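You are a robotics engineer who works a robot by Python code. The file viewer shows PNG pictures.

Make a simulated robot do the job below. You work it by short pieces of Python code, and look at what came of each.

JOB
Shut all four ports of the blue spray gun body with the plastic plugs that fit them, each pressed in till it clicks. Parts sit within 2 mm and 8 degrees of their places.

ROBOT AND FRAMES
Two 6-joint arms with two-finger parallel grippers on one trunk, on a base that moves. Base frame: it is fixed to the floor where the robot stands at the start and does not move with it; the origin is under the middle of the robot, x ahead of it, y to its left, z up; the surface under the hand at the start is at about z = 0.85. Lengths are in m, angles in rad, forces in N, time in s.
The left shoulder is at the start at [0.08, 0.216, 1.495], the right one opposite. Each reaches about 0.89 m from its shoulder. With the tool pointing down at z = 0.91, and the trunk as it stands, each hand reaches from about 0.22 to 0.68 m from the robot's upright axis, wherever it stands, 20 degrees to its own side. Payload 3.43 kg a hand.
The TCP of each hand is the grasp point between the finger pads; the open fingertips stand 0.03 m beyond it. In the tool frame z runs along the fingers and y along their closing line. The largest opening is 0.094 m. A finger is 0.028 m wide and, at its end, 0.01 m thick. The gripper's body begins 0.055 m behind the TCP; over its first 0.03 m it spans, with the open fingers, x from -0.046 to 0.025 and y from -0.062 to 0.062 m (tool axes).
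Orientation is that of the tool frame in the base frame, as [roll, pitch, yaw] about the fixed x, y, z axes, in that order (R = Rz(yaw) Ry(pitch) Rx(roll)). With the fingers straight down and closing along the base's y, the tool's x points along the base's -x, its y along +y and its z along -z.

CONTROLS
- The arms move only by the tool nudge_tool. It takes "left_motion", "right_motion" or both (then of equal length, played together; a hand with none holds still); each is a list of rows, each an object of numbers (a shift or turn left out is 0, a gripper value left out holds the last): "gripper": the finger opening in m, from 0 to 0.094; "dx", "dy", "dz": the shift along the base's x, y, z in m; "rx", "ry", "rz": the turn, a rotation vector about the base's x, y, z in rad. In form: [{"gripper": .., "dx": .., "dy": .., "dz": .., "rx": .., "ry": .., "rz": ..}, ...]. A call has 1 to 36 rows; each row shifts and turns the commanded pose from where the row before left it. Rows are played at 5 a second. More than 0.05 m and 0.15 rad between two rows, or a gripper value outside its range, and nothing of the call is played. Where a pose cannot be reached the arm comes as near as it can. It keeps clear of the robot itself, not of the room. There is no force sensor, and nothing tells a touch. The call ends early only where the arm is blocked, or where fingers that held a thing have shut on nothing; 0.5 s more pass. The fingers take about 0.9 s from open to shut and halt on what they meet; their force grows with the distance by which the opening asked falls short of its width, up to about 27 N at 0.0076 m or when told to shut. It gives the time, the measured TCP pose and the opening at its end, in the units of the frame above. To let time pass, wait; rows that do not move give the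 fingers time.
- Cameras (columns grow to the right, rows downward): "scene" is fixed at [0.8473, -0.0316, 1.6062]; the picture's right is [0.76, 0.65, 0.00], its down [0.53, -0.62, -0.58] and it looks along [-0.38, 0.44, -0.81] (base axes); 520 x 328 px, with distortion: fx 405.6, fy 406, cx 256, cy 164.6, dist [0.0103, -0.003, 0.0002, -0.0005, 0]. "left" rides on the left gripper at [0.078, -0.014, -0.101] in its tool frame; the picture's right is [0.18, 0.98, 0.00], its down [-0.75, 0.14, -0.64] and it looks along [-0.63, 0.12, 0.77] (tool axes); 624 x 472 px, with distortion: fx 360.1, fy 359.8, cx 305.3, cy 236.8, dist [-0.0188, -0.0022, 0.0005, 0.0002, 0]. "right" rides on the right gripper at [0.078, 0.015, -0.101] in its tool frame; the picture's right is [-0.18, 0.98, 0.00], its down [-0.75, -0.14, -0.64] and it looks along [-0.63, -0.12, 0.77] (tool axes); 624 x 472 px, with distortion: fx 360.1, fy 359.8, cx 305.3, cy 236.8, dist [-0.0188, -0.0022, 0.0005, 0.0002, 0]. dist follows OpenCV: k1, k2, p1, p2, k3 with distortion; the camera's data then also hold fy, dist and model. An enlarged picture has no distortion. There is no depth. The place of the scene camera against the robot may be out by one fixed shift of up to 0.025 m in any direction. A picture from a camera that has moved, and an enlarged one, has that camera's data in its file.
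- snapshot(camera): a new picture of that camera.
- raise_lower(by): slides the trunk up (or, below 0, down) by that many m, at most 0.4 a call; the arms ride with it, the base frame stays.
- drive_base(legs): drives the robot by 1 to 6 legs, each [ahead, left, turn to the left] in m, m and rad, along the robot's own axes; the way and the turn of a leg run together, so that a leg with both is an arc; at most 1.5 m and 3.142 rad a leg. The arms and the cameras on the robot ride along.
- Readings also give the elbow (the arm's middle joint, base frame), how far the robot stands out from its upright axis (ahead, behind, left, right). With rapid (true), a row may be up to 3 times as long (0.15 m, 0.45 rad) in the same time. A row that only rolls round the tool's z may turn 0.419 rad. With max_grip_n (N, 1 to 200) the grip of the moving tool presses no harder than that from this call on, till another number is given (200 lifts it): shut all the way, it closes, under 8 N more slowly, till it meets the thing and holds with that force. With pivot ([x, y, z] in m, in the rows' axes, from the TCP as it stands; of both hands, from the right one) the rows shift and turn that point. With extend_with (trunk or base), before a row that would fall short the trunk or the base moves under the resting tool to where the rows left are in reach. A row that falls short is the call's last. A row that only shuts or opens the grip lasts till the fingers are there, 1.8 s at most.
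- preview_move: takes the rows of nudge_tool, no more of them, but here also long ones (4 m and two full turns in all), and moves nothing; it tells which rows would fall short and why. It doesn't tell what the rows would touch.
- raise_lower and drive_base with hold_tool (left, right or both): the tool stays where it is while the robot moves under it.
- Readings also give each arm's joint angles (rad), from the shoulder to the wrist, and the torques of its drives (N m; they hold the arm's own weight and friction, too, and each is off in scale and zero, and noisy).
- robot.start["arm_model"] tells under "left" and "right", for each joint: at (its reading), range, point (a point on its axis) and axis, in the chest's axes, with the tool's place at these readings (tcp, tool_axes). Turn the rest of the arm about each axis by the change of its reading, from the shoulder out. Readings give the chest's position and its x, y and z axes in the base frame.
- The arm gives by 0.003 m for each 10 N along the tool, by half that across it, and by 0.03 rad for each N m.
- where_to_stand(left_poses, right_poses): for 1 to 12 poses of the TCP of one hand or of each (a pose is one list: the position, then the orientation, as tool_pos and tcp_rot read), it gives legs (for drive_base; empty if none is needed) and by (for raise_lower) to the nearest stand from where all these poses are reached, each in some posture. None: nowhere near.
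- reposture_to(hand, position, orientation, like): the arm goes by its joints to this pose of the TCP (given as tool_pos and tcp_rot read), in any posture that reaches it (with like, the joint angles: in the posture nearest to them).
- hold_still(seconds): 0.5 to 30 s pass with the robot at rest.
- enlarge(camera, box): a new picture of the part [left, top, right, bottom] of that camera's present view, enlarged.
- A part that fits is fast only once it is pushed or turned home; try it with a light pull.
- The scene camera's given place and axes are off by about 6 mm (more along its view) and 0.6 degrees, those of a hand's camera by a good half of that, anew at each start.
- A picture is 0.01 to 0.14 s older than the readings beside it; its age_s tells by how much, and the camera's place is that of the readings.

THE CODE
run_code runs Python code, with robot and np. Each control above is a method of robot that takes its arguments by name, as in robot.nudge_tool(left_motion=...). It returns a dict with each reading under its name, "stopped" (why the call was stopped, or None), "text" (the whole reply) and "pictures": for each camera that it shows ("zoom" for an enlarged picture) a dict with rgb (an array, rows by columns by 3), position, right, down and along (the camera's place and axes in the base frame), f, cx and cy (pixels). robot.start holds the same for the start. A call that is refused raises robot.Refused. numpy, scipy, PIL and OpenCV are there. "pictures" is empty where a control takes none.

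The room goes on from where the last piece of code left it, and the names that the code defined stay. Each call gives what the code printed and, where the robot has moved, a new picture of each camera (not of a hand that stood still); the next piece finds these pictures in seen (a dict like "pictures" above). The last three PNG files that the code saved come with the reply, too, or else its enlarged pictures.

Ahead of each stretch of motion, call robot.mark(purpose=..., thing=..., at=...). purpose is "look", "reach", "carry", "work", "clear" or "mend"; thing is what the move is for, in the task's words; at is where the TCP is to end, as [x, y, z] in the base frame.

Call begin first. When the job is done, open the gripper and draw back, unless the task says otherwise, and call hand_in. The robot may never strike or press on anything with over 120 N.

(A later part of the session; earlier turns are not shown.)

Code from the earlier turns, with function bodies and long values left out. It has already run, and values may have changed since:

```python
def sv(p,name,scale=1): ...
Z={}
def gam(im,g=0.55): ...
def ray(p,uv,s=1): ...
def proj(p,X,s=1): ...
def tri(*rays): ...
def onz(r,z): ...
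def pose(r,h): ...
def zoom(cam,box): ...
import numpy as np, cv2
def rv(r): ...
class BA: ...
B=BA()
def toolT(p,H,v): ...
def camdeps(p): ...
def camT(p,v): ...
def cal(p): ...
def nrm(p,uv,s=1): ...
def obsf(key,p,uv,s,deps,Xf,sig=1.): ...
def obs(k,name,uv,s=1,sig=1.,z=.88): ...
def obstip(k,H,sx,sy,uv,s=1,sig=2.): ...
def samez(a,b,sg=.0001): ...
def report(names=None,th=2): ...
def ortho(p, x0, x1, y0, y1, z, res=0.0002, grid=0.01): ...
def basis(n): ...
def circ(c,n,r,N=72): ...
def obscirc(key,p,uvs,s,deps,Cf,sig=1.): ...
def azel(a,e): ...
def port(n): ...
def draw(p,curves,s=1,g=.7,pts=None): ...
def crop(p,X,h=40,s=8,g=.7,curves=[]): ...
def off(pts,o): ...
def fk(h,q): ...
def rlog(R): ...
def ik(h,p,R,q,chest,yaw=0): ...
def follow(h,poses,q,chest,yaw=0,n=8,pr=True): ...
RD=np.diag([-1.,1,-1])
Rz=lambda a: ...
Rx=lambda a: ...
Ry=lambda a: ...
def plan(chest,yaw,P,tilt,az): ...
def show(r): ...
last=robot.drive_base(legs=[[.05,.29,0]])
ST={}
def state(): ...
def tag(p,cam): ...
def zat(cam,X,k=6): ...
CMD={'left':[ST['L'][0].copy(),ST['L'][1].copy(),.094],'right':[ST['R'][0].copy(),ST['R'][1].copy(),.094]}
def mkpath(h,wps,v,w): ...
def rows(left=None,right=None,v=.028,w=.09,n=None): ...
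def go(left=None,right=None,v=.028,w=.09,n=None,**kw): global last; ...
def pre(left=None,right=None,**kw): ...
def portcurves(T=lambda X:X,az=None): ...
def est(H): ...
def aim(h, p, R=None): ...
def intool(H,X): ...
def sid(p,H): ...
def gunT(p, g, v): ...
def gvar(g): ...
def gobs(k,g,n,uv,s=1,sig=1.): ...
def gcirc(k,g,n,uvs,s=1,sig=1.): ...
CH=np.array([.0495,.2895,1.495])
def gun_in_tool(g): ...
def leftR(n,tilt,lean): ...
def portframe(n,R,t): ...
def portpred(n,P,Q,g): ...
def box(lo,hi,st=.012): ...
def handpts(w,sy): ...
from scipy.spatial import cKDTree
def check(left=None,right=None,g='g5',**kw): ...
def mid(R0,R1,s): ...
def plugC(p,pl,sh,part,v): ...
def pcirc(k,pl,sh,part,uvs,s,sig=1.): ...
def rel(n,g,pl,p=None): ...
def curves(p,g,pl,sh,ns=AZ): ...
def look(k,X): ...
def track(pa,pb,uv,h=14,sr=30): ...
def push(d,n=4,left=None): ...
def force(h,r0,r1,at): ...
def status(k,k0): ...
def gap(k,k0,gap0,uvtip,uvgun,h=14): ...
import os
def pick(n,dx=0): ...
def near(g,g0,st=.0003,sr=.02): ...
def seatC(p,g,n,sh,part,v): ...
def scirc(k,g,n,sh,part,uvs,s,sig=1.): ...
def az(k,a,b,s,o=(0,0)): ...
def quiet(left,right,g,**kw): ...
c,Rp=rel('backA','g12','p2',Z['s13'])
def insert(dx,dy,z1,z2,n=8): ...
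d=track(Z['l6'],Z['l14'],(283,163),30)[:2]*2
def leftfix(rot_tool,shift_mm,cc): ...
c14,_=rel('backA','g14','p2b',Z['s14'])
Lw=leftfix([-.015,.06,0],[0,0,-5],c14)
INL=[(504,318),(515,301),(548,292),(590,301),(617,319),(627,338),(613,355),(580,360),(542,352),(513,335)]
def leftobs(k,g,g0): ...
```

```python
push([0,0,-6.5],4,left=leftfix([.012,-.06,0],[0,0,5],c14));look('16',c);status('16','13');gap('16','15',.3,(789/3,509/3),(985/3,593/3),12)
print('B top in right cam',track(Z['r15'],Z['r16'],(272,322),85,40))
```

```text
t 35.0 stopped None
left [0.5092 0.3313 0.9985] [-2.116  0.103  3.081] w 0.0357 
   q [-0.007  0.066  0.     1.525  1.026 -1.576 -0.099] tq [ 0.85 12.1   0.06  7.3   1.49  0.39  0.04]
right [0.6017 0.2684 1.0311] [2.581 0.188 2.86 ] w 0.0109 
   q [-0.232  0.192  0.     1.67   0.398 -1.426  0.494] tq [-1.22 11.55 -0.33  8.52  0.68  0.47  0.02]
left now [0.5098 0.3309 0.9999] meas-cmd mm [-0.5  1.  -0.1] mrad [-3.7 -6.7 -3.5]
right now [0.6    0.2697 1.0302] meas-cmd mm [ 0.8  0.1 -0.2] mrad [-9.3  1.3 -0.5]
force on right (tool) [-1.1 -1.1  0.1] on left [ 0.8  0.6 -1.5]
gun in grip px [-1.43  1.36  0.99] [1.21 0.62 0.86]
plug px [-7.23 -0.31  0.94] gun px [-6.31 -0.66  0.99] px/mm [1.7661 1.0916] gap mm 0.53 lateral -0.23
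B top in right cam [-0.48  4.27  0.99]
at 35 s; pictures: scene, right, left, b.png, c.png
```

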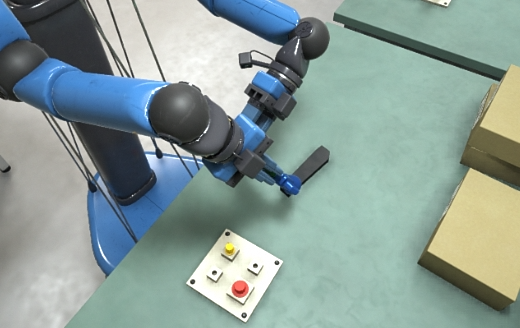

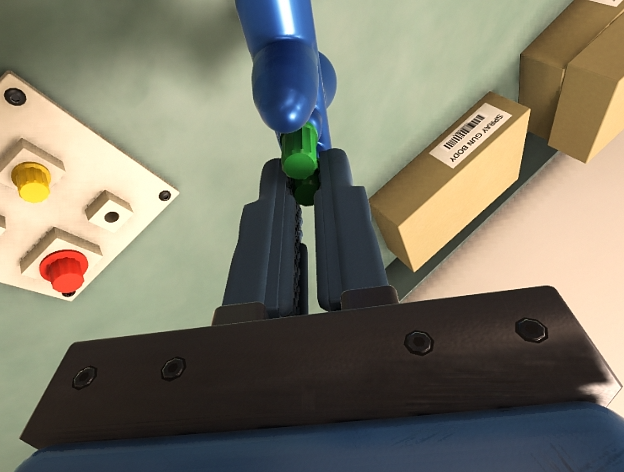

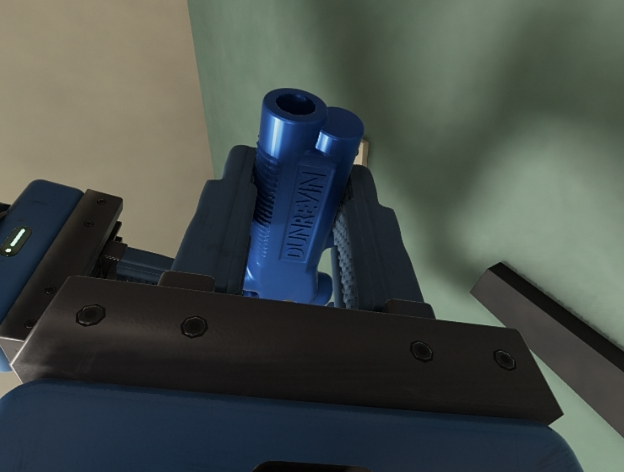

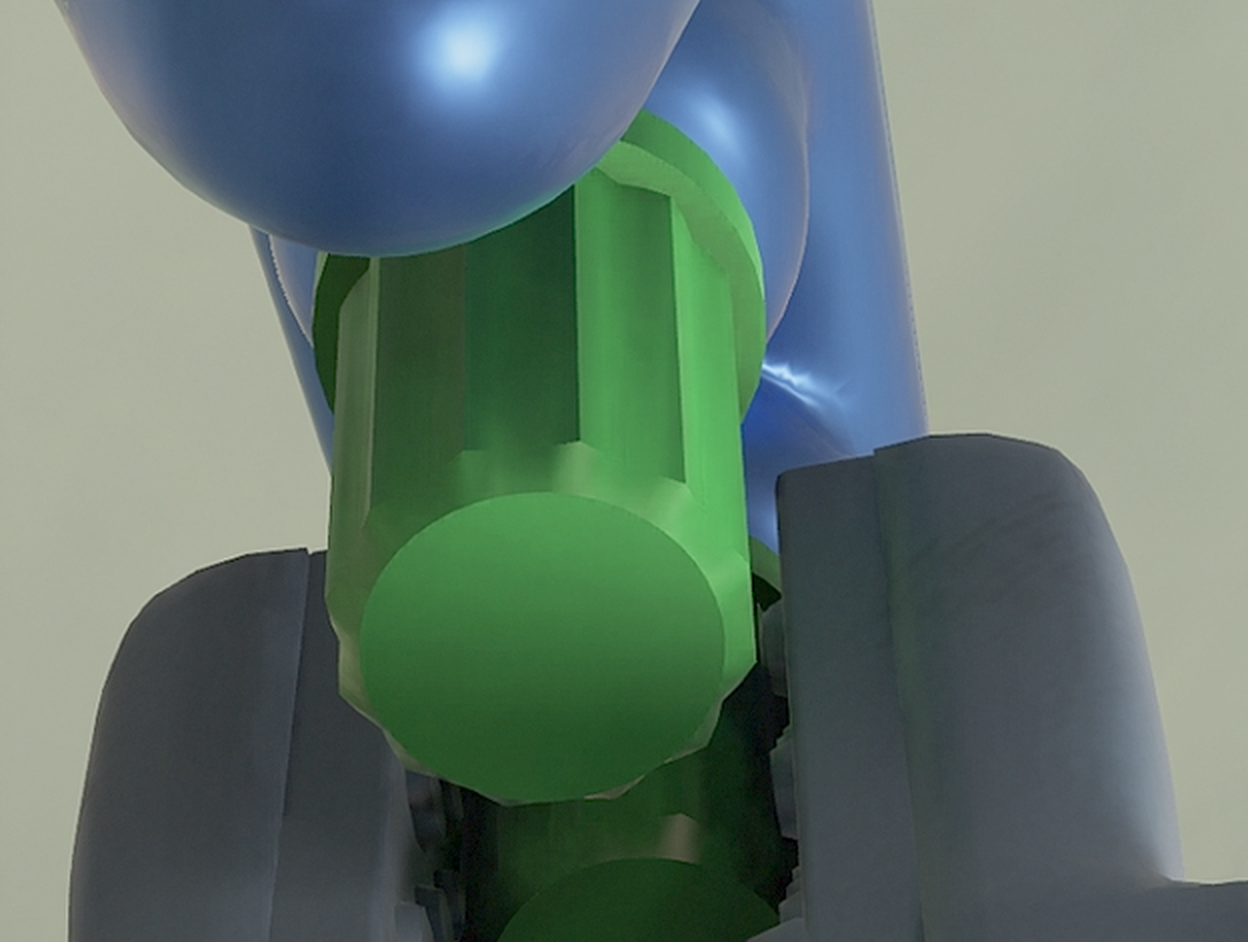

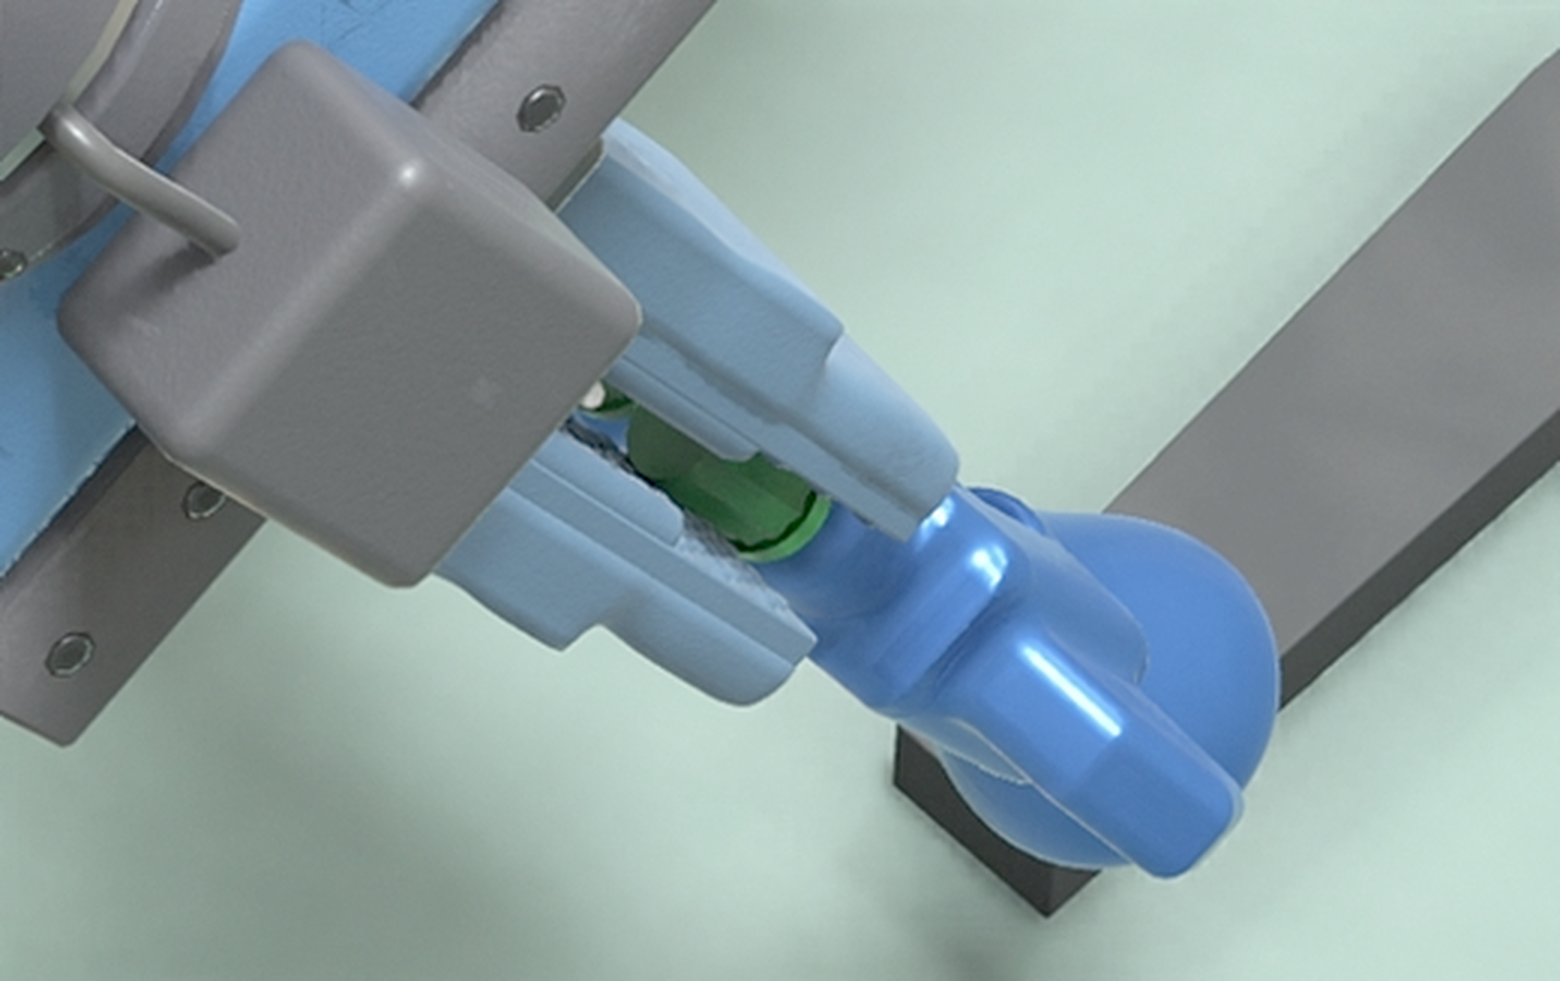

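```python
push([0,0,-3],2);look('17',c);status('17','13');gap('17','15',.3,(789/3,509/3),(985/3,593/3),12)
print('B top in right cam',track(Z['r15'],Z['r17'],(272,322),85,40),'B flange',track(Z['r15'],Z['r17'],(360,95),25,40));os.remove('b.png');os.remove('c.png')
```

```text
t 35.8 stopped None
left [0.5091 0.3309 0.9988] [-2.116  0.107  3.075] w 0.0355 
   q [-0.007  0.068  0.     1.524  1.028 -1.578 -0.105] tq [ 1.01 11.74  0.18  7.03  0.78  0.69  0.24]
right [0.6006 0.2674 1.0317] [2.578 0.185 2.855] w 0.0109 
   q [-0.227  0.188  0.     1.677  0.403 -1.428  0.494] tq [-0.39 11.54 -0.31  9.23  0.6   0.14  0.05]
left now [0.5104 0.331  1.0002] meas-cmd mm [0.1 1.1 0.2] mrad [-7.8 -9.  -8.2]
right now [0.5992 0.2698 1.0329] meas-cmd mm [0.8 1.6 0. ] mrad [-5.5  1.2 -3. ]
force on right (tool) [-2.1 -0.1  4.3] on left [ 1.9  1.5 -4.2]
gun in grip px [-0.37  1.16  0.99] [-0.45  0.17  0.95]
plug px [-12.29  -0.42   0.91] gun px [-10.87  -0.31   0.99] px/mm [1.7661 1.0916] gap mm 0.86 lateral -0.19
B top in right cam [ 0.87 -2.09  0.99] B flange [ 1.08 -1.41  0.98]
at 36 s; pictures: scene, 196_zoom.png, 197_zoom.png, 198_zoom.png
```

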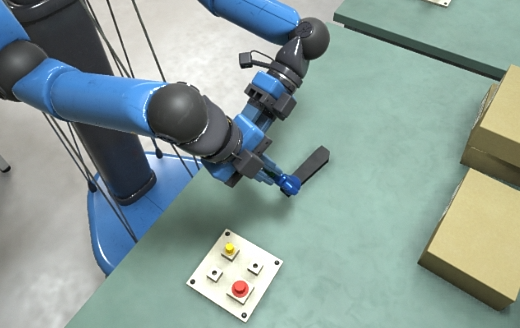

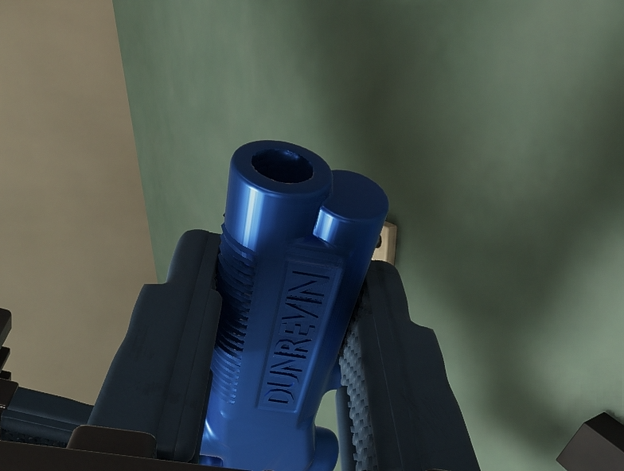

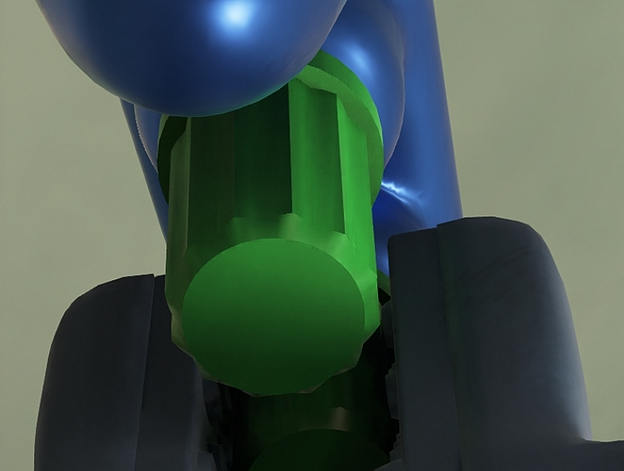

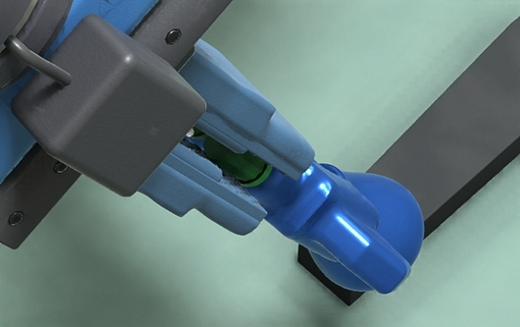

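```python
_rows=rows
def rows(left=None,right=None,v=.028,w=.09,n=None):
    if DELAY[0] and left and right:
        a,ea=_rows(left,None,v,w,n-DELAY[0]); b,eb=_rows(None,right,v,w,n-DELAY[1])
        z=dict(dx=0.,dy=0.,dz=0.,rx=0.,ry=0.,rz=0.)
        return dict(left_motion=[dict(z) for _ in range(DELAY[0])]+a['left_motion'],right_motion=b['right_motion']+[dict(z) for _ in range(DELAY[1])]),{**ea,**eb}
    return _rows(left,right,v,w,n)
DELAY=[3,3]
PL=np.array([.55,.34,1.035]); QL=leftR('inlet',.62,.25); cI,RI=portpred('inlet',PL,QL,'g12'); print(cI,RI,'scene ray in tool',(cal(ST['scene'])['position']-cI)@RI)
R0=CMD['right'][1];p0=CMD['right'][0];pk=pick('Ytop',-.002)+[0,.0004,0]
Rw=[(p0-R0[:,2]*.045,R0,None),([.595,.19,1.04],mid(R0,RD,.55),.032),(pk+[0,0,.05],RD,None),(pk,RD,None)]
Lw=[(CMD['left'][0]+[.012,.005,.024],mid(CMD['left'][1],QL,.4),None),(PL,QL,None)]
check(Lw,Rw,'g12',n=20)
tI=cI-RI@[.003,0,.033]; print('hand-hand at seat',cKDTree(handpts(.03,1)@RI.T+tI).query(handpts(.036,-1)@QL.T+PL)[0].min(), ik('right',tI-RI[:,2]*.04,RI,last['right_joint angles'],CH))
```

```text
[0.5469 0.3051 1.0596] [[-0.9675  0.0425  0.2491]
 [ 0.1517  0.8861  0.438 ]
 [-0.2021  0.4616 -0.8638]] scene ray in tool [-0.4447 -0.0403 -0.5224]
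gun z, L z, R z, hand-hand, hand-gun, margins
[[0.91  0.958 0.995 0.069 0.01  0.423 0.568]
 [0.91  0.958 1.004 0.068 0.014 0.423 0.535]
 [0.91  0.958 1.018 0.068 0.013 0.423 0.489]
 [0.909 0.958 1.028 0.07  0.019 0.422 0.45 ]
 [0.907 0.961 1.028 0.071 0.024 0.419 0.396]
 [0.904 0.965 1.025 0.071 0.027 0.415 0.338]
 [0.9   0.968 1.019 0.072 0.033 0.408 0.289]
 [0.896 0.972 1.01  0.078 0.049 0.401 0.254]
 [0.891 0.976 1.001 0.087 0.066 0.394 0.232]
 [0.886 0.979 0.983 0.092 0.083 0.387 0.244]
 [0.882 0.982 0.959 0.084 0.081 0.382 0.282]
 [0.879 0.984 0.935 0.083 0.081 0.376 0.329]
 [0.877 0.988 0.916 0.08  0.081 0.371 0.379]
 [0.878 0.991 0.899 0.079 0.077 0.365 0.435]
 [0.879 0.993 0.886 0.08  0.075 0.36  0.479]
 [0.881 0.996 0.878 0.081 0.074 0.356 0.508]
 [0.884 0.998 0.875 0.083 0.075 0.353 0.519]
 [0.886 0.999 0.875 0.083 0.075 0.351 0.519]
 [0.888 1.    0.875 0.084 0.076 0.35  0.519]
 [0.888 1.    0.875 0.084 0.076 0.349 0.519]]
{'left': array([ 0.  ,  0.18,  0.  ,  1.53,  0.96, -1.66,  1.43]), 'right': array([-0.2 ,  0.38,  0.  ,  1.1 , -0.  , -1.49,  0.2 ])}
every row is in reach
hand-hand at seat 0.025557913708904846 (array([-0.3013,  0.1477,  0.    ,  2.0563,  0.3604, -1.7874,  0.5589]), np.float64(5.64837264165461e-06), np.float64(0.2197674099807907))
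at 36 s; pictures: scene
```

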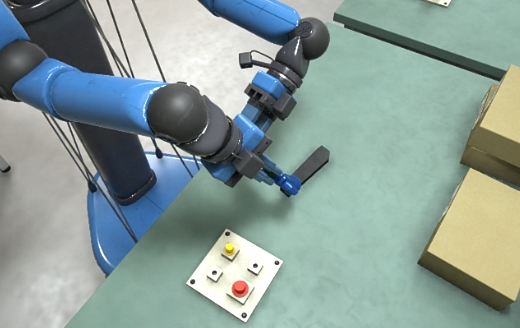

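```python
PL=np.array([.55,.34,1.04]);Lw=[(CMD['left'][0]+[.012,.005,.032],mid(CMD['left'][1],QL,.4),None),(PL,QL,None)]
robot.mark(purpose='clear',thing='second green plug',at=list(map(float,Rw[0][0])))
go(right=[(None,None,.032)],n=1)
robot.mark(purpose='reach',thing='yellow plug',at=list(map(float,pk)))
go(Lw,Rw,n=20);DELAY=[0,0]
c=portpred('inlet',PL,QL,'g12')[0]; cA=portpred('backA',PL,QL,'g12')[0]
Z['r18']=zoom('right',[218,107,396,242]);Z['s18']=zat('scene',(c+cA)/2,5);Z['l18']=zoom('left',[170,0,460,300])
sv(gam(Z['r18']['rgb'],.7),'a.png',1.5);sv(gam(Z['s18']['rgb'],.6),'b.png',3);sv(gam(Z['l18']['rgb'],.55),'c.png',2)
```

```text
t 36.5 stopped None
left [0.5106 0.3305 0.9979] [-2.12   0.096  3.081] w 0.0355 
   q [-0.007  0.068  0.     1.522  1.025 -1.576 -0.094] tq [ 0.18 11.84  0.02  8.51  1.73  0.22 -0.21]
right [0.599  0.2689 1.034 ] [2.578 0.185 2.855] w 0.0317 
   q [-0.229  0.185  0.     1.684  0.401 -1.433  0.497] tq [-0.4  12.03 -0.27  7.86  0.42  0.39 -0.04]
left now [0.51   0.3309 0.999 ] meas-cmd mm [-0.3  1.  -1. ] mrad [-2.6  1.2 -5.5]
right now [0.5989 0.2692 1.0342] meas-cmd mm [0.5 1.  1.4] mrad [-6.2  0.4 -5.9]
t 40.8 stopped None
left [0.5489 0.3407 1.0386] [-2.791 -0.905 -2.004] w 0.0355 
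   q [-0.003  0.175  0.     1.555  0.956 -1.662  1.438] tq [-0.03 14.09 -0.06  8.17  1.54  0.39 -0.06]
right [0.6047 0.1688 0.905 ] [-3.133  0.     3.14 ] w 0.0317 
   q [-0.195  0.384  0.     1.107 -0.007 -1.492  0.199] tq [-0.72 14.04 -0.25  7.76 -0.01 -0.14 -0.01]
left now [0.5482 0.3421 1.0374] meas-cmd mm [-1.8  2.1 -2.6] mrad [-2.2 -4.2 -0.9]
right now [0.6037 0.171  0.9052] meas-cmd mm [0.7 1.1 0.2] mrad [-7.   3.1 -0.9]
at 41 s; pictures: scene, right, left, a.png, b.png, c.png
```

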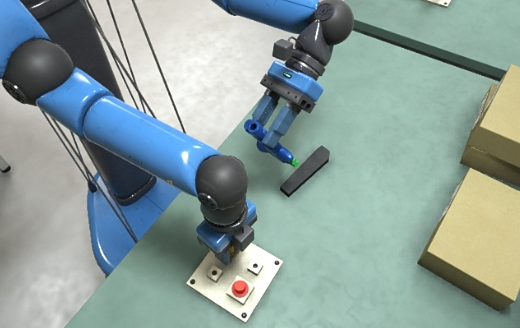

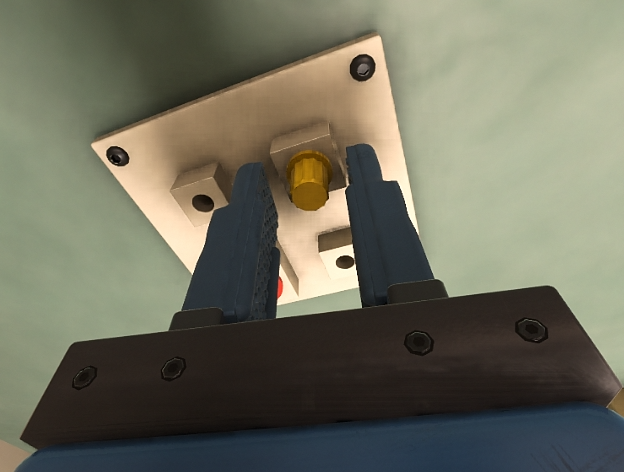

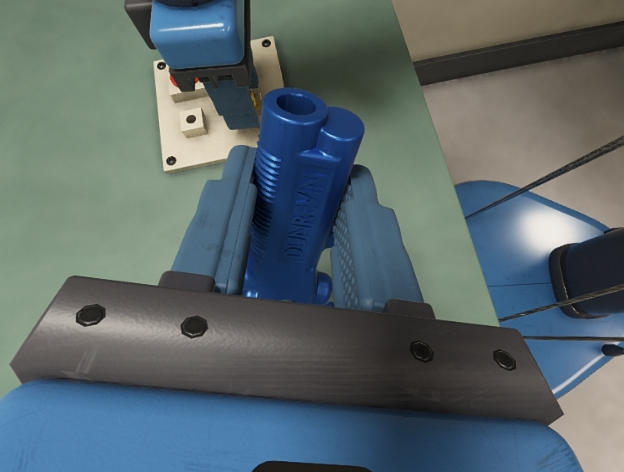

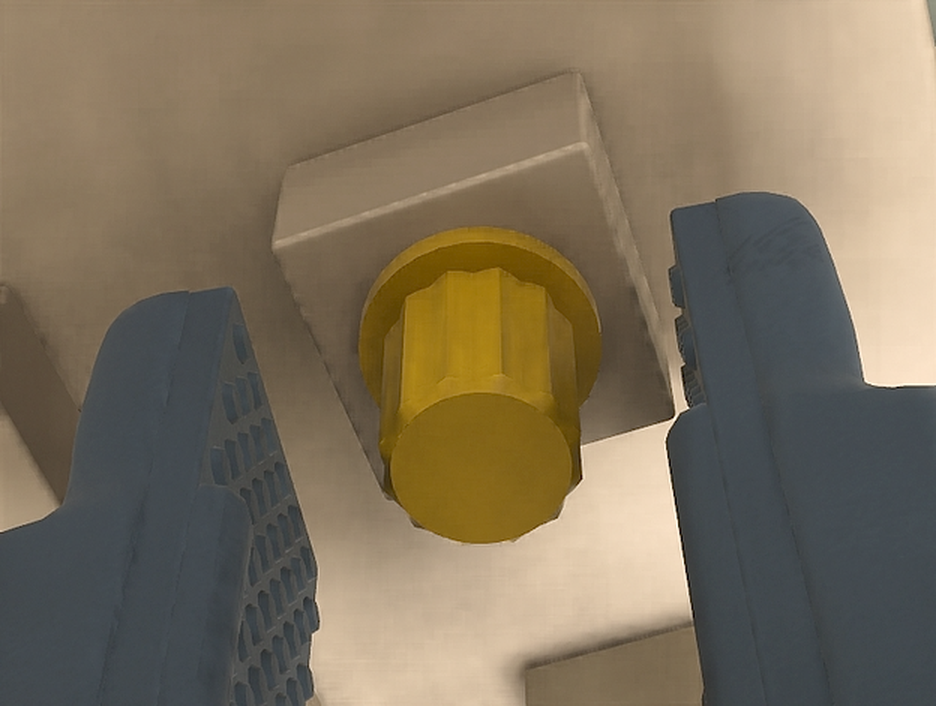

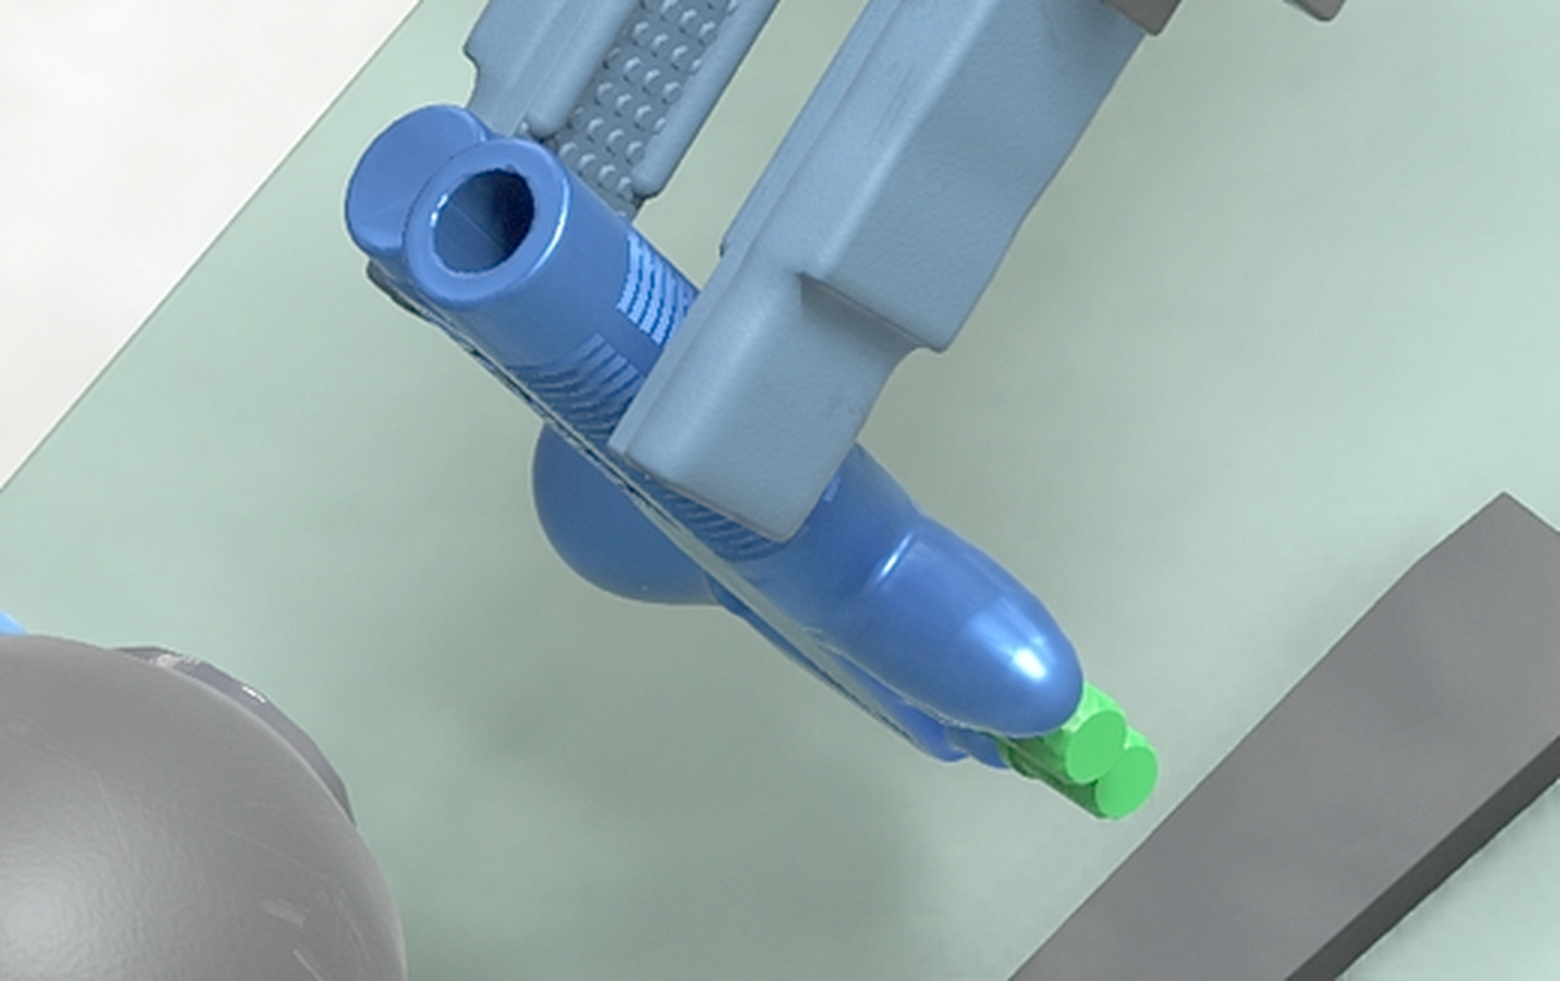

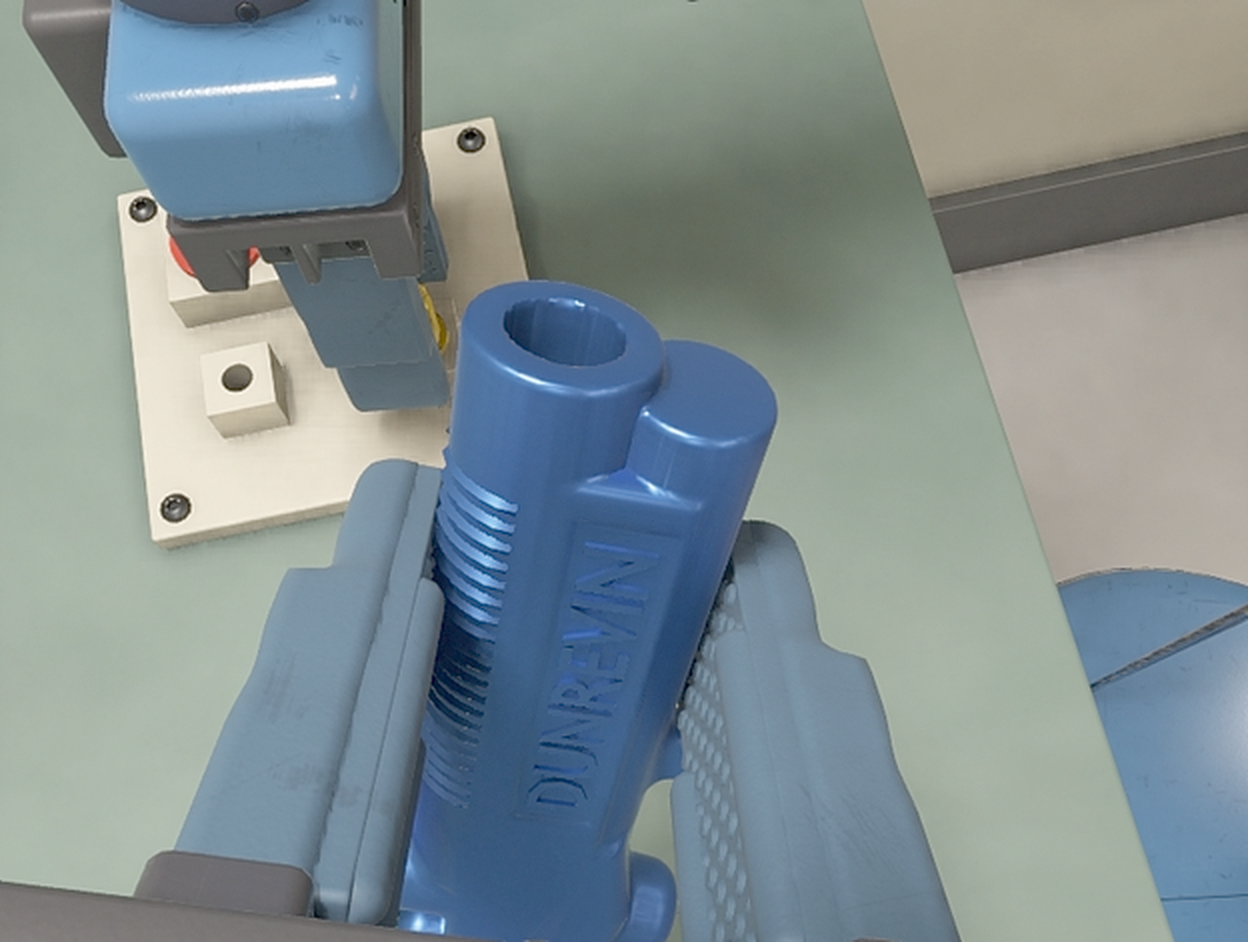

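```python
near('g18','g12',.001,.03)
gcirc('l18','g18','inlet',[(503,323),(514,306),(547,297),(589,305),(616,323),(626,343),(612,361),(579,366),(541,358),(512,340)],2,1)
gobs('l18','g18','Dc',(573,810),2,1.5);gobs('l18','g18','Nc',(657,554),2,1.5)
for n,b in dict(sc2=(174,506),sc3=(141,208),sc4=(470,138)).items(): obs('l18',n,b,2,1)
gcirc('s18','g18','inlet',[(432,236),(441,205),(465,180),(497,169),(524,179),(534,207),(525,239),(500,264),(468,273),(442,262)],3,.7)
scirc('s18','g18','backB','green','top',[(1067,760),(1075,733),(1093,714),(1112,710),(1126,733),(1119,758),(1100,778),(1080,781)],3,.8)
scirc('s18','g18','backA','green','top',[(1097,797),(1104,772),(1123,751),(1143,748),(1157,770),(1150,795),(1131,814),(1110,817)],3,.8)
obstip('s18','L',1,-1,(608,443),3,1.2)
obs('r18','Ytop',(481,467),1.5,1);obs('r18','yb1',(272,246),1.5,1.5)
Z['r18f']=ST['right'];obs('r18f','sc1',(363,69),1,.8);obs('r18f','sc4',(116,158),1,.8)
B.solve(5);report(['g18','seat_backA','seat_backB','inlet','left','scene'],2.5);print(intool('R',B.v['Ytop']))
c,Rp=portframe('inlet',*gunT(Z['s18'],'g18',B.v));print(c,Rp)
```

```text
g18 [-0.0006 -0.0009  0.0011 -0.0048  0.1483  0.0081] sd mm [ 0.3  0.3  0.6 16.6  5.2  3.1]
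seat_backA [ 0.0001 -0.2641  0.0023] sd mm [ 0.7 37.4 19.8]
seat_backB [ 0.0007 -0.2175  0.0107] sd mm [ 0.2  5.1 14.2]
inlet [ 0.5998  0.332   0.8756 -1.6878  0.0163  0.0066] sd mm [0.3 0.3 0.5 6.  5.2 0. ]
left [ 0.0028  0.0007 -0.0041  0.0053  0.0038 -0.0009] sd mm [0.3 0.4 0.4 2.1 1.6 1.5]
scene [ 0.0015  0.0102  0.0226  0.0005 -0.0096  0.0052] sd mm [1.2 1.2 1.2 1.5 1.6 1.1]
 big ('r6p', 'p1', 'top') 3.5
[0.0041 0.0006 0.0138]
[0.545  0.3066 1.0629] [[-0.9653  0.0462  0.2569]
 [ 0.1571  0.8887  0.4307]
 [-0.2085  0.4561 -0.8651]]
at 41 s; pictures: none, as the robot has not moved
```

```python
go(right=[(CMD['right'][0]+[0,.0005,0],None,0.)],n=1); assert .011<last['right_gripper_width']<.018
B.var('p3',[.0040,0,.0329,0,0],[.001,.0003,.001,.03,.01]);B.var('yellow',[.0095,.0027,.0192,.0065,.0061,.0075],[.001,.0003,.0003,.001,.001,.003])
tgt=c-Rp@(B.v['p3'][:3]+[0,0,.0145])-[.0007,.0015,.001]; p0=CMD['right'][0]
Rw=[(p0+[0,0,.035],RD,None),([.58,.195,1.05],mid(RD,Rp,.55),None),(tgt-Rp[:,2]*.03,Rp,None),(tgt,Rp,None)]
txt=quiet(None,Rw,'g18',n=18);print(txt);assert 'every row is in reach' in txt
robot.mark(purpose='carry',thing="yellow plug to the handle's port",at=list(map(float,tgt)))
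go(right=Rw,n=18);look('19',c);ref=last
Z['r19p']=zoom('right',[240,118,372,218]);sv(gam(Z['r19p']['rgb'],.6),'b.png',2)
Z['l19p']=zoom('left',[215,0,390,132]);sv(gam(Z['l19p']['rgb'],.6),'a.png',2)
```

```text
t 41.6 stopped None
left [0.549  0.3406 1.0389] [-2.791 -0.906 -2.005] w 0.0355 
   q [-0.003  0.175  0.     1.555  0.956 -1.662  1.436] tq [ 0.18 13.75  0.18  8.34  1.51  0.34 -0.01]
right [0.605  0.1724 0.9065] [-3.133 -0.001  3.14 ] w 0.0138 
   q [-0.197  0.384  0.     1.108 -0.007 -1.492  0.201] tq [-0.59 13.69 -0.39  7.39 -0.01 -0.11  0.  ]
left now [0.5483 0.342  1.0377] meas-cmd mm [-1.7  2.  -2.3] mrad [-2.1 -5.6 -1.3]
right now [0.6048 0.1724 0.9051] meas-cmd mm [1.9 2.  0.2] mrad [-7.   3.7 -1.4]
gun z, L z, R z, hand-hand, hand-gun, margins
[[0.893 1.005 0.878 0.084 0.076 0.34  0.509]
 [0.893 1.005 0.885 0.082 0.076 0.34  0.482]
 [0.893 1.005 0.897 0.081 0.074 0.34  0.441]
 [0.893 1.005 0.913 0.082 0.07  0.34  0.393]
 [0.893 1.005 0.93  0.083 0.072 0.34  0.352]
 [0.893 1.005 0.95  0.081 0.07  0.34  0.309]
 [0.893 1.005 0.972 0.084 0.066 0.34  0.267]
 [0.893 1.005 0.994 0.088 0.069 0.34  0.233]
 [0.893 1.005 1.013 0.075 0.068 0.34  0.21 ]
 [0.893 1.005 1.033 0.063 0.05  0.34  0.183]
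 [0.893 1.005 1.054 0.059 0.035 0.34  0.159]
 [0.893 1.005 1.071 0.064 0.036 0.34  0.149]
 [0.893 1.005 1.083 0.069 0.042 0.34  0.158]
 [0.893 1.005 1.088 0.065 0.044 0.34  0.184]
 [0.893 1.005 1.086 0.058 0.039 0.34  0.212]
 [0.893 1.005 1.075 0.049 0.026 0.34  0.252]
 [0.893 1.005 1.066 0.041 0.017 0.34  0.283]
 [0.893 1.005 1.063 0.038 0.014 0.34  0.293]]
{'left': array([ 0.  ,  0.18,  0.  ,  1.55,  0.96, -1.67,  1.44]), 'right': array([-0.33,  0.14,  0.  ,  2.  ,  0.33, -1.71,  0.56])}
every row is in reach

t 45.6 stopped None
left [0.549  0.3407 1.0388] [-2.791 -0.906 -2.005] w 0.0355 
   q [-0.003  0.175  0.     1.555  0.956 -1.662  1.436] tq [ 0.28 13.76 -0.14  8.01  1.54  0.33 -0.01]
right [0.5373 0.2847 1.1038] [2.66  0.212 2.98 ] w 0.0137 
   q [-0.325  0.138  0.     2.005  0.333 -1.719  0.555] tq [-0.86 10.01 -0.35  7.55  0.2   0.61  0.02]
left now [0.5483 0.3421 1.0376] meas-cmd mm [-1.7  2.1 -2.4] mrad [-2.1 -5.5 -1.3]
right now [0.5373 0.2854 1.1046] meas-cmd mm [1.4 1.3 0.9] mrad [-3.3  2.2  0.5]
at 46 s; pictures: scene, right, c.png, b.png, a.png
```

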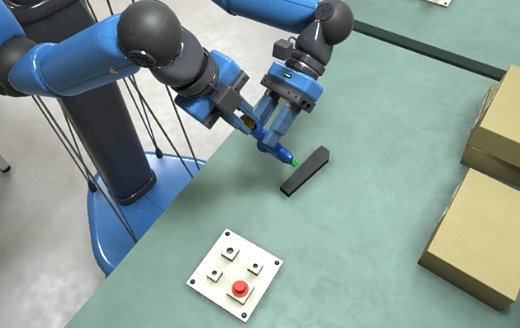

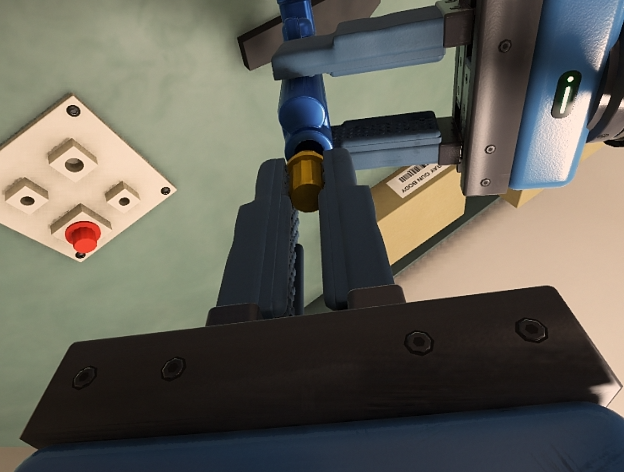

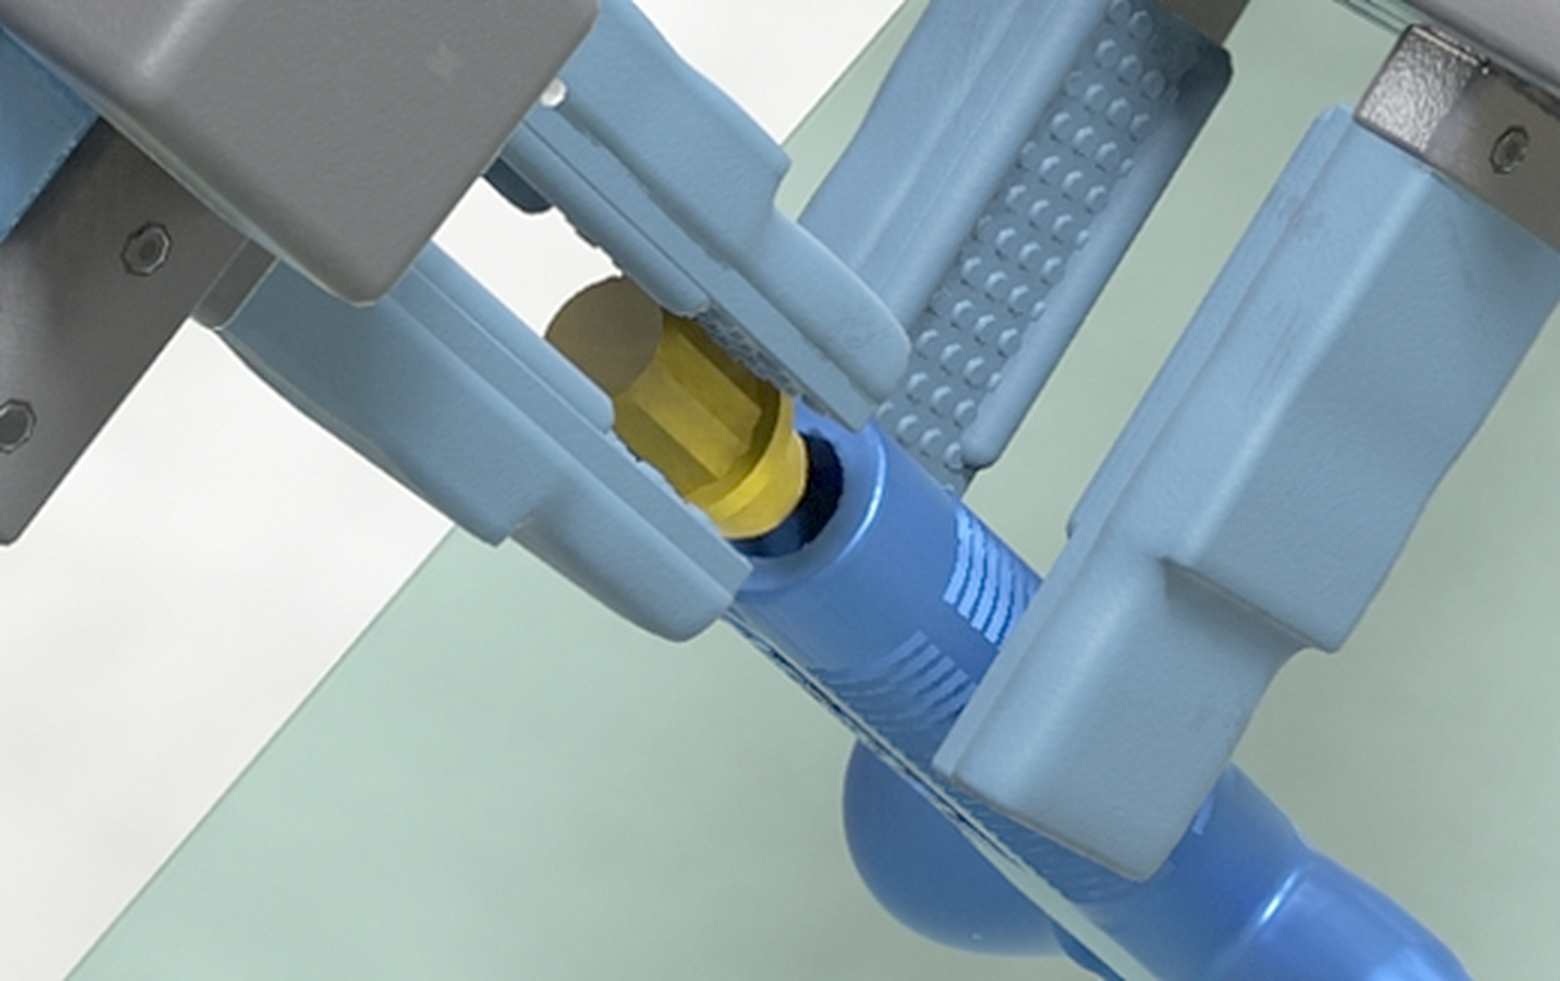

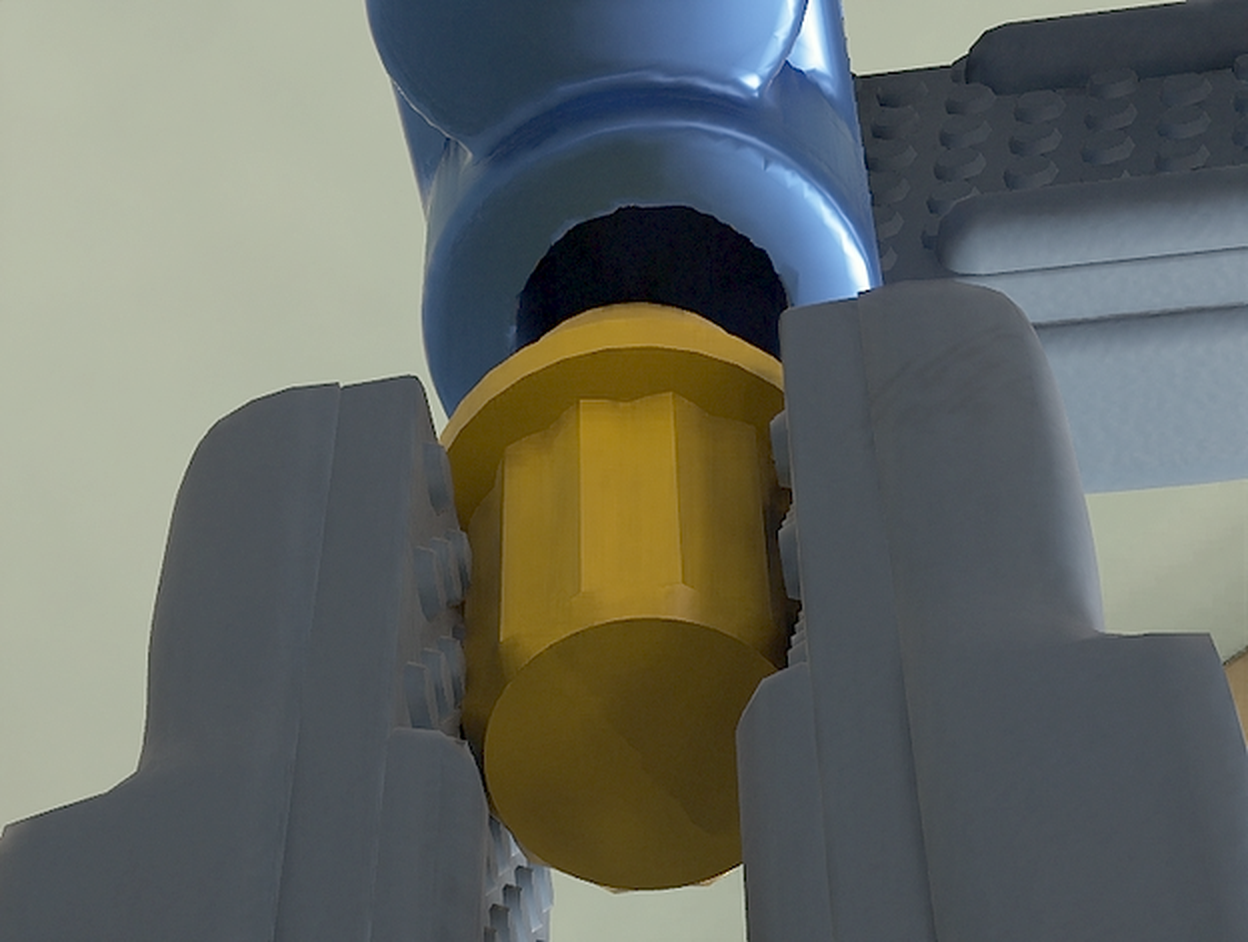

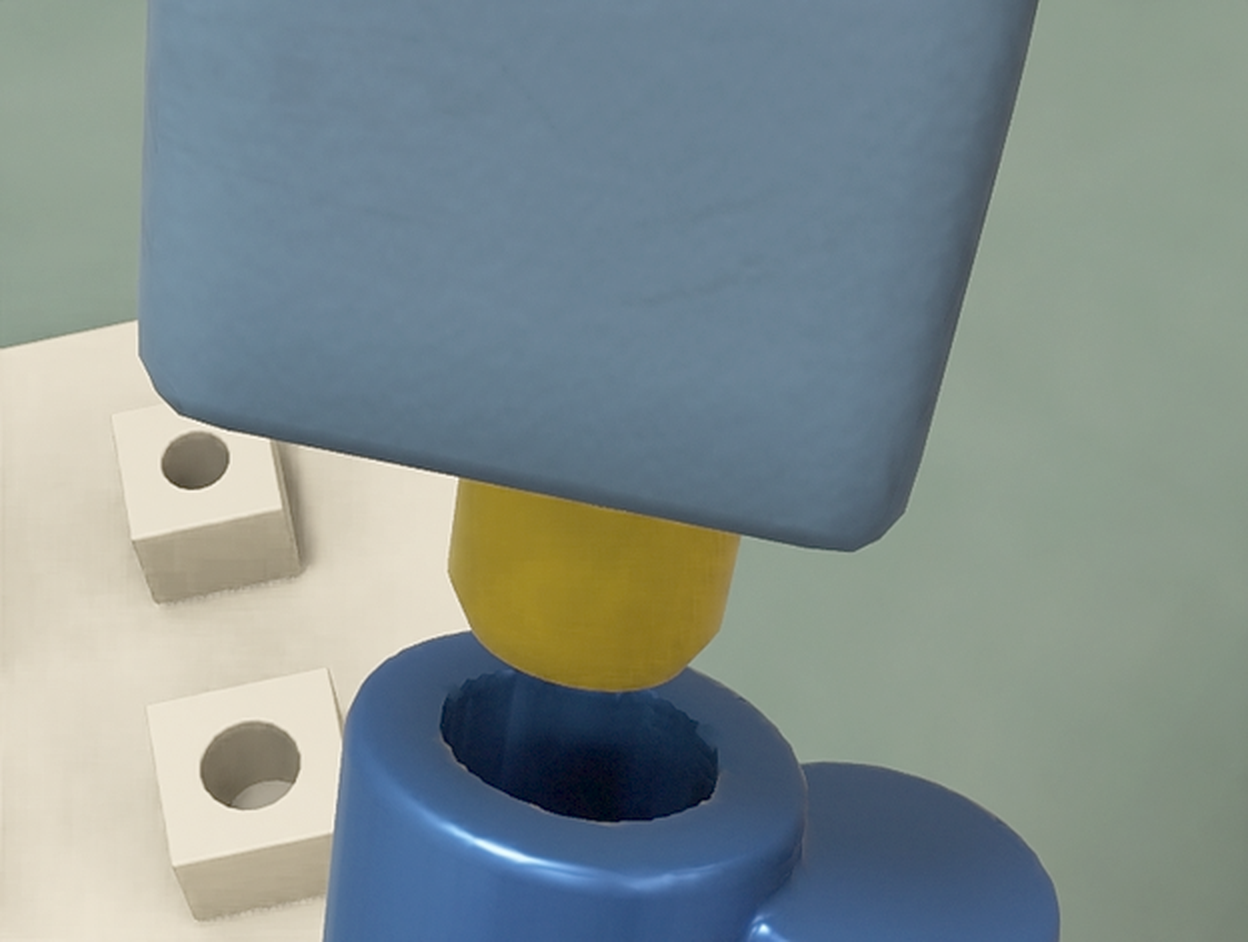

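```python
for k in ('r19p','s19','l19p'): Z[k]['L']=Z['s18']['L']
gcirc('r19p','g18','inlet',[(516,335),(521,295),(545,253),(590,220),(640,206),(690,207),(735,228),(772,265),(787,300)],2,1.2)
pcirc('r19p','p3','yellow','end',[(570,319),(600,307),(637,302),(675,307),(705,318)],2)
pcirc('r19p','p3','yellow','fb',[(442,435),(466,397),(505,360),(535,344),(745,341),(778,362)],2)
pcirc('r19p','p3','yellow','ft',[(447,450),(485,405),(535,370),(585,352),(640,346),(695,353),(745,370),(781,391)],2)
pcirc('r19p','p3','yellow','top',[(484,755),(498,700),(535,655),(585,627),(640,618),(695,625),(745,647),(776,670),(500,817),(550,866),(620,888),(690,884),(738,865)],2)
gcirc('s19','g18','inlet',[(745,554),(772,559),(802,549),(828,522),(843,483),(834,449),(808,432)],3,.7)
pcirc('s19','p3','yellow','end',[(740,539),(770,532),(796,506),(807,472),(803,442)],3,.7)
pcirc('s19','p3','yellow','top',[(545,335),(560,305),(590,283),(620,277),(662,320),(655,355),(635,382),(612,393)],3,1)
obstip('s19','R',-1,1,(858,431),3,1);obstip('s19','R',-1,-1,(753,567),3,1)
gcirc('l19p','g18','inlet',[(440,725),(452,690),(500,668),(690,713),(717,755),(712,795),(660,819),(600,822),(530,804),(468,770)],2,1.5)
pcirc('l19p','p3','yellow','end',[(448,568),(721,627)],2,1.5)
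B.solve(6);report(['p3','yellow'],2.5);c,Rp=rel('inlet','g18','p3',Z['s19'])
sv(draw(Z['l19p'],curves(Z['l19p'],'g18','p3','yellow'),1.5),'a.png')
```

```text
p3 [ 0.0033 -0.0001  0.0326 -0.0092 -0.0068] sd mm [0.1 0.1 0.3 3.7 3.1]
yellow [0.0095 0.0026 0.0193 0.0065 0.0062 0.0083] sd mm [0.1 0.1 0.2 0.  0.1 0.3]
 big ('r6p', 'p1', 'top') 3.5
port - plug seat, right tool mm [ 1.05  0.99 14.58] rot [-0.001 -0.002 -0.001]
at 46 s; pictures: a.png
```

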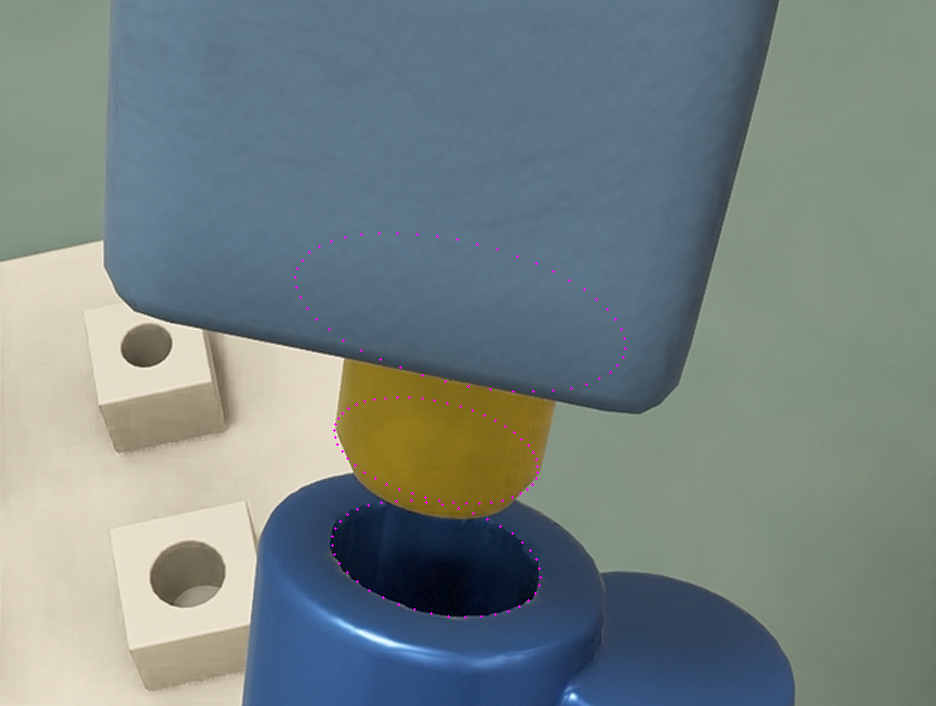

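```python
robot.mark(purpose='work',thing="yellow plug into the handle's port",at=list(map(float,c-Rp@B.v['p3'][:3])))
insert(1.1,1.0,3,19,8);look('20',c);status('20','19')
Z['r20p']=zoom('right',[240,118,372,218]);sv(gam(Z['r20p']['rgb'],.6),'b.png',2)
Z['l20p']=zoom('left',[215,0,390,132]);sv(gam(Z['l20p']['rgb'],.6),'a.png',2)
```

```text
t 47.5 stopped None
left [0.5486 0.3428 1.0379] [-2.805 -0.896 -1.99 ] w 0.0355 
   q [-0.005  0.173  0.     1.56   0.946 -1.662  1.445] tq [-0.99 16.26  0.2   9.79  2.76  0.59  0.15]
right [0.5396 0.2912 1.0918] [2.659 0.212 2.98 ] w 0.0137 
   q [-0.34   0.134  0.     1.963  0.325 -1.67   0.553] tq [-1.5   8.74 -0.34  5.05  0.44  0.28 -0.03]
left now [0.5483 0.341  1.038 ] meas-cmd mm [-1.7  1.  -2. ] mrad [ 8.6 -3.1  2.3]
right now [0.5398 0.293  1.0919] meas-cmd mm [ 0.  -0.3  4.4] mrad [-2.2  0.9  0.6]
force on right (tool) [-1.6 -0.2 -5.7] on left [2.3 0.5 5.4]
gun in grip px [-24.64  45.81   0.59] [ 0.03 -0.14  0.94]
at 48 s; pictures: scene, right, c.png, b.png, a.png
```

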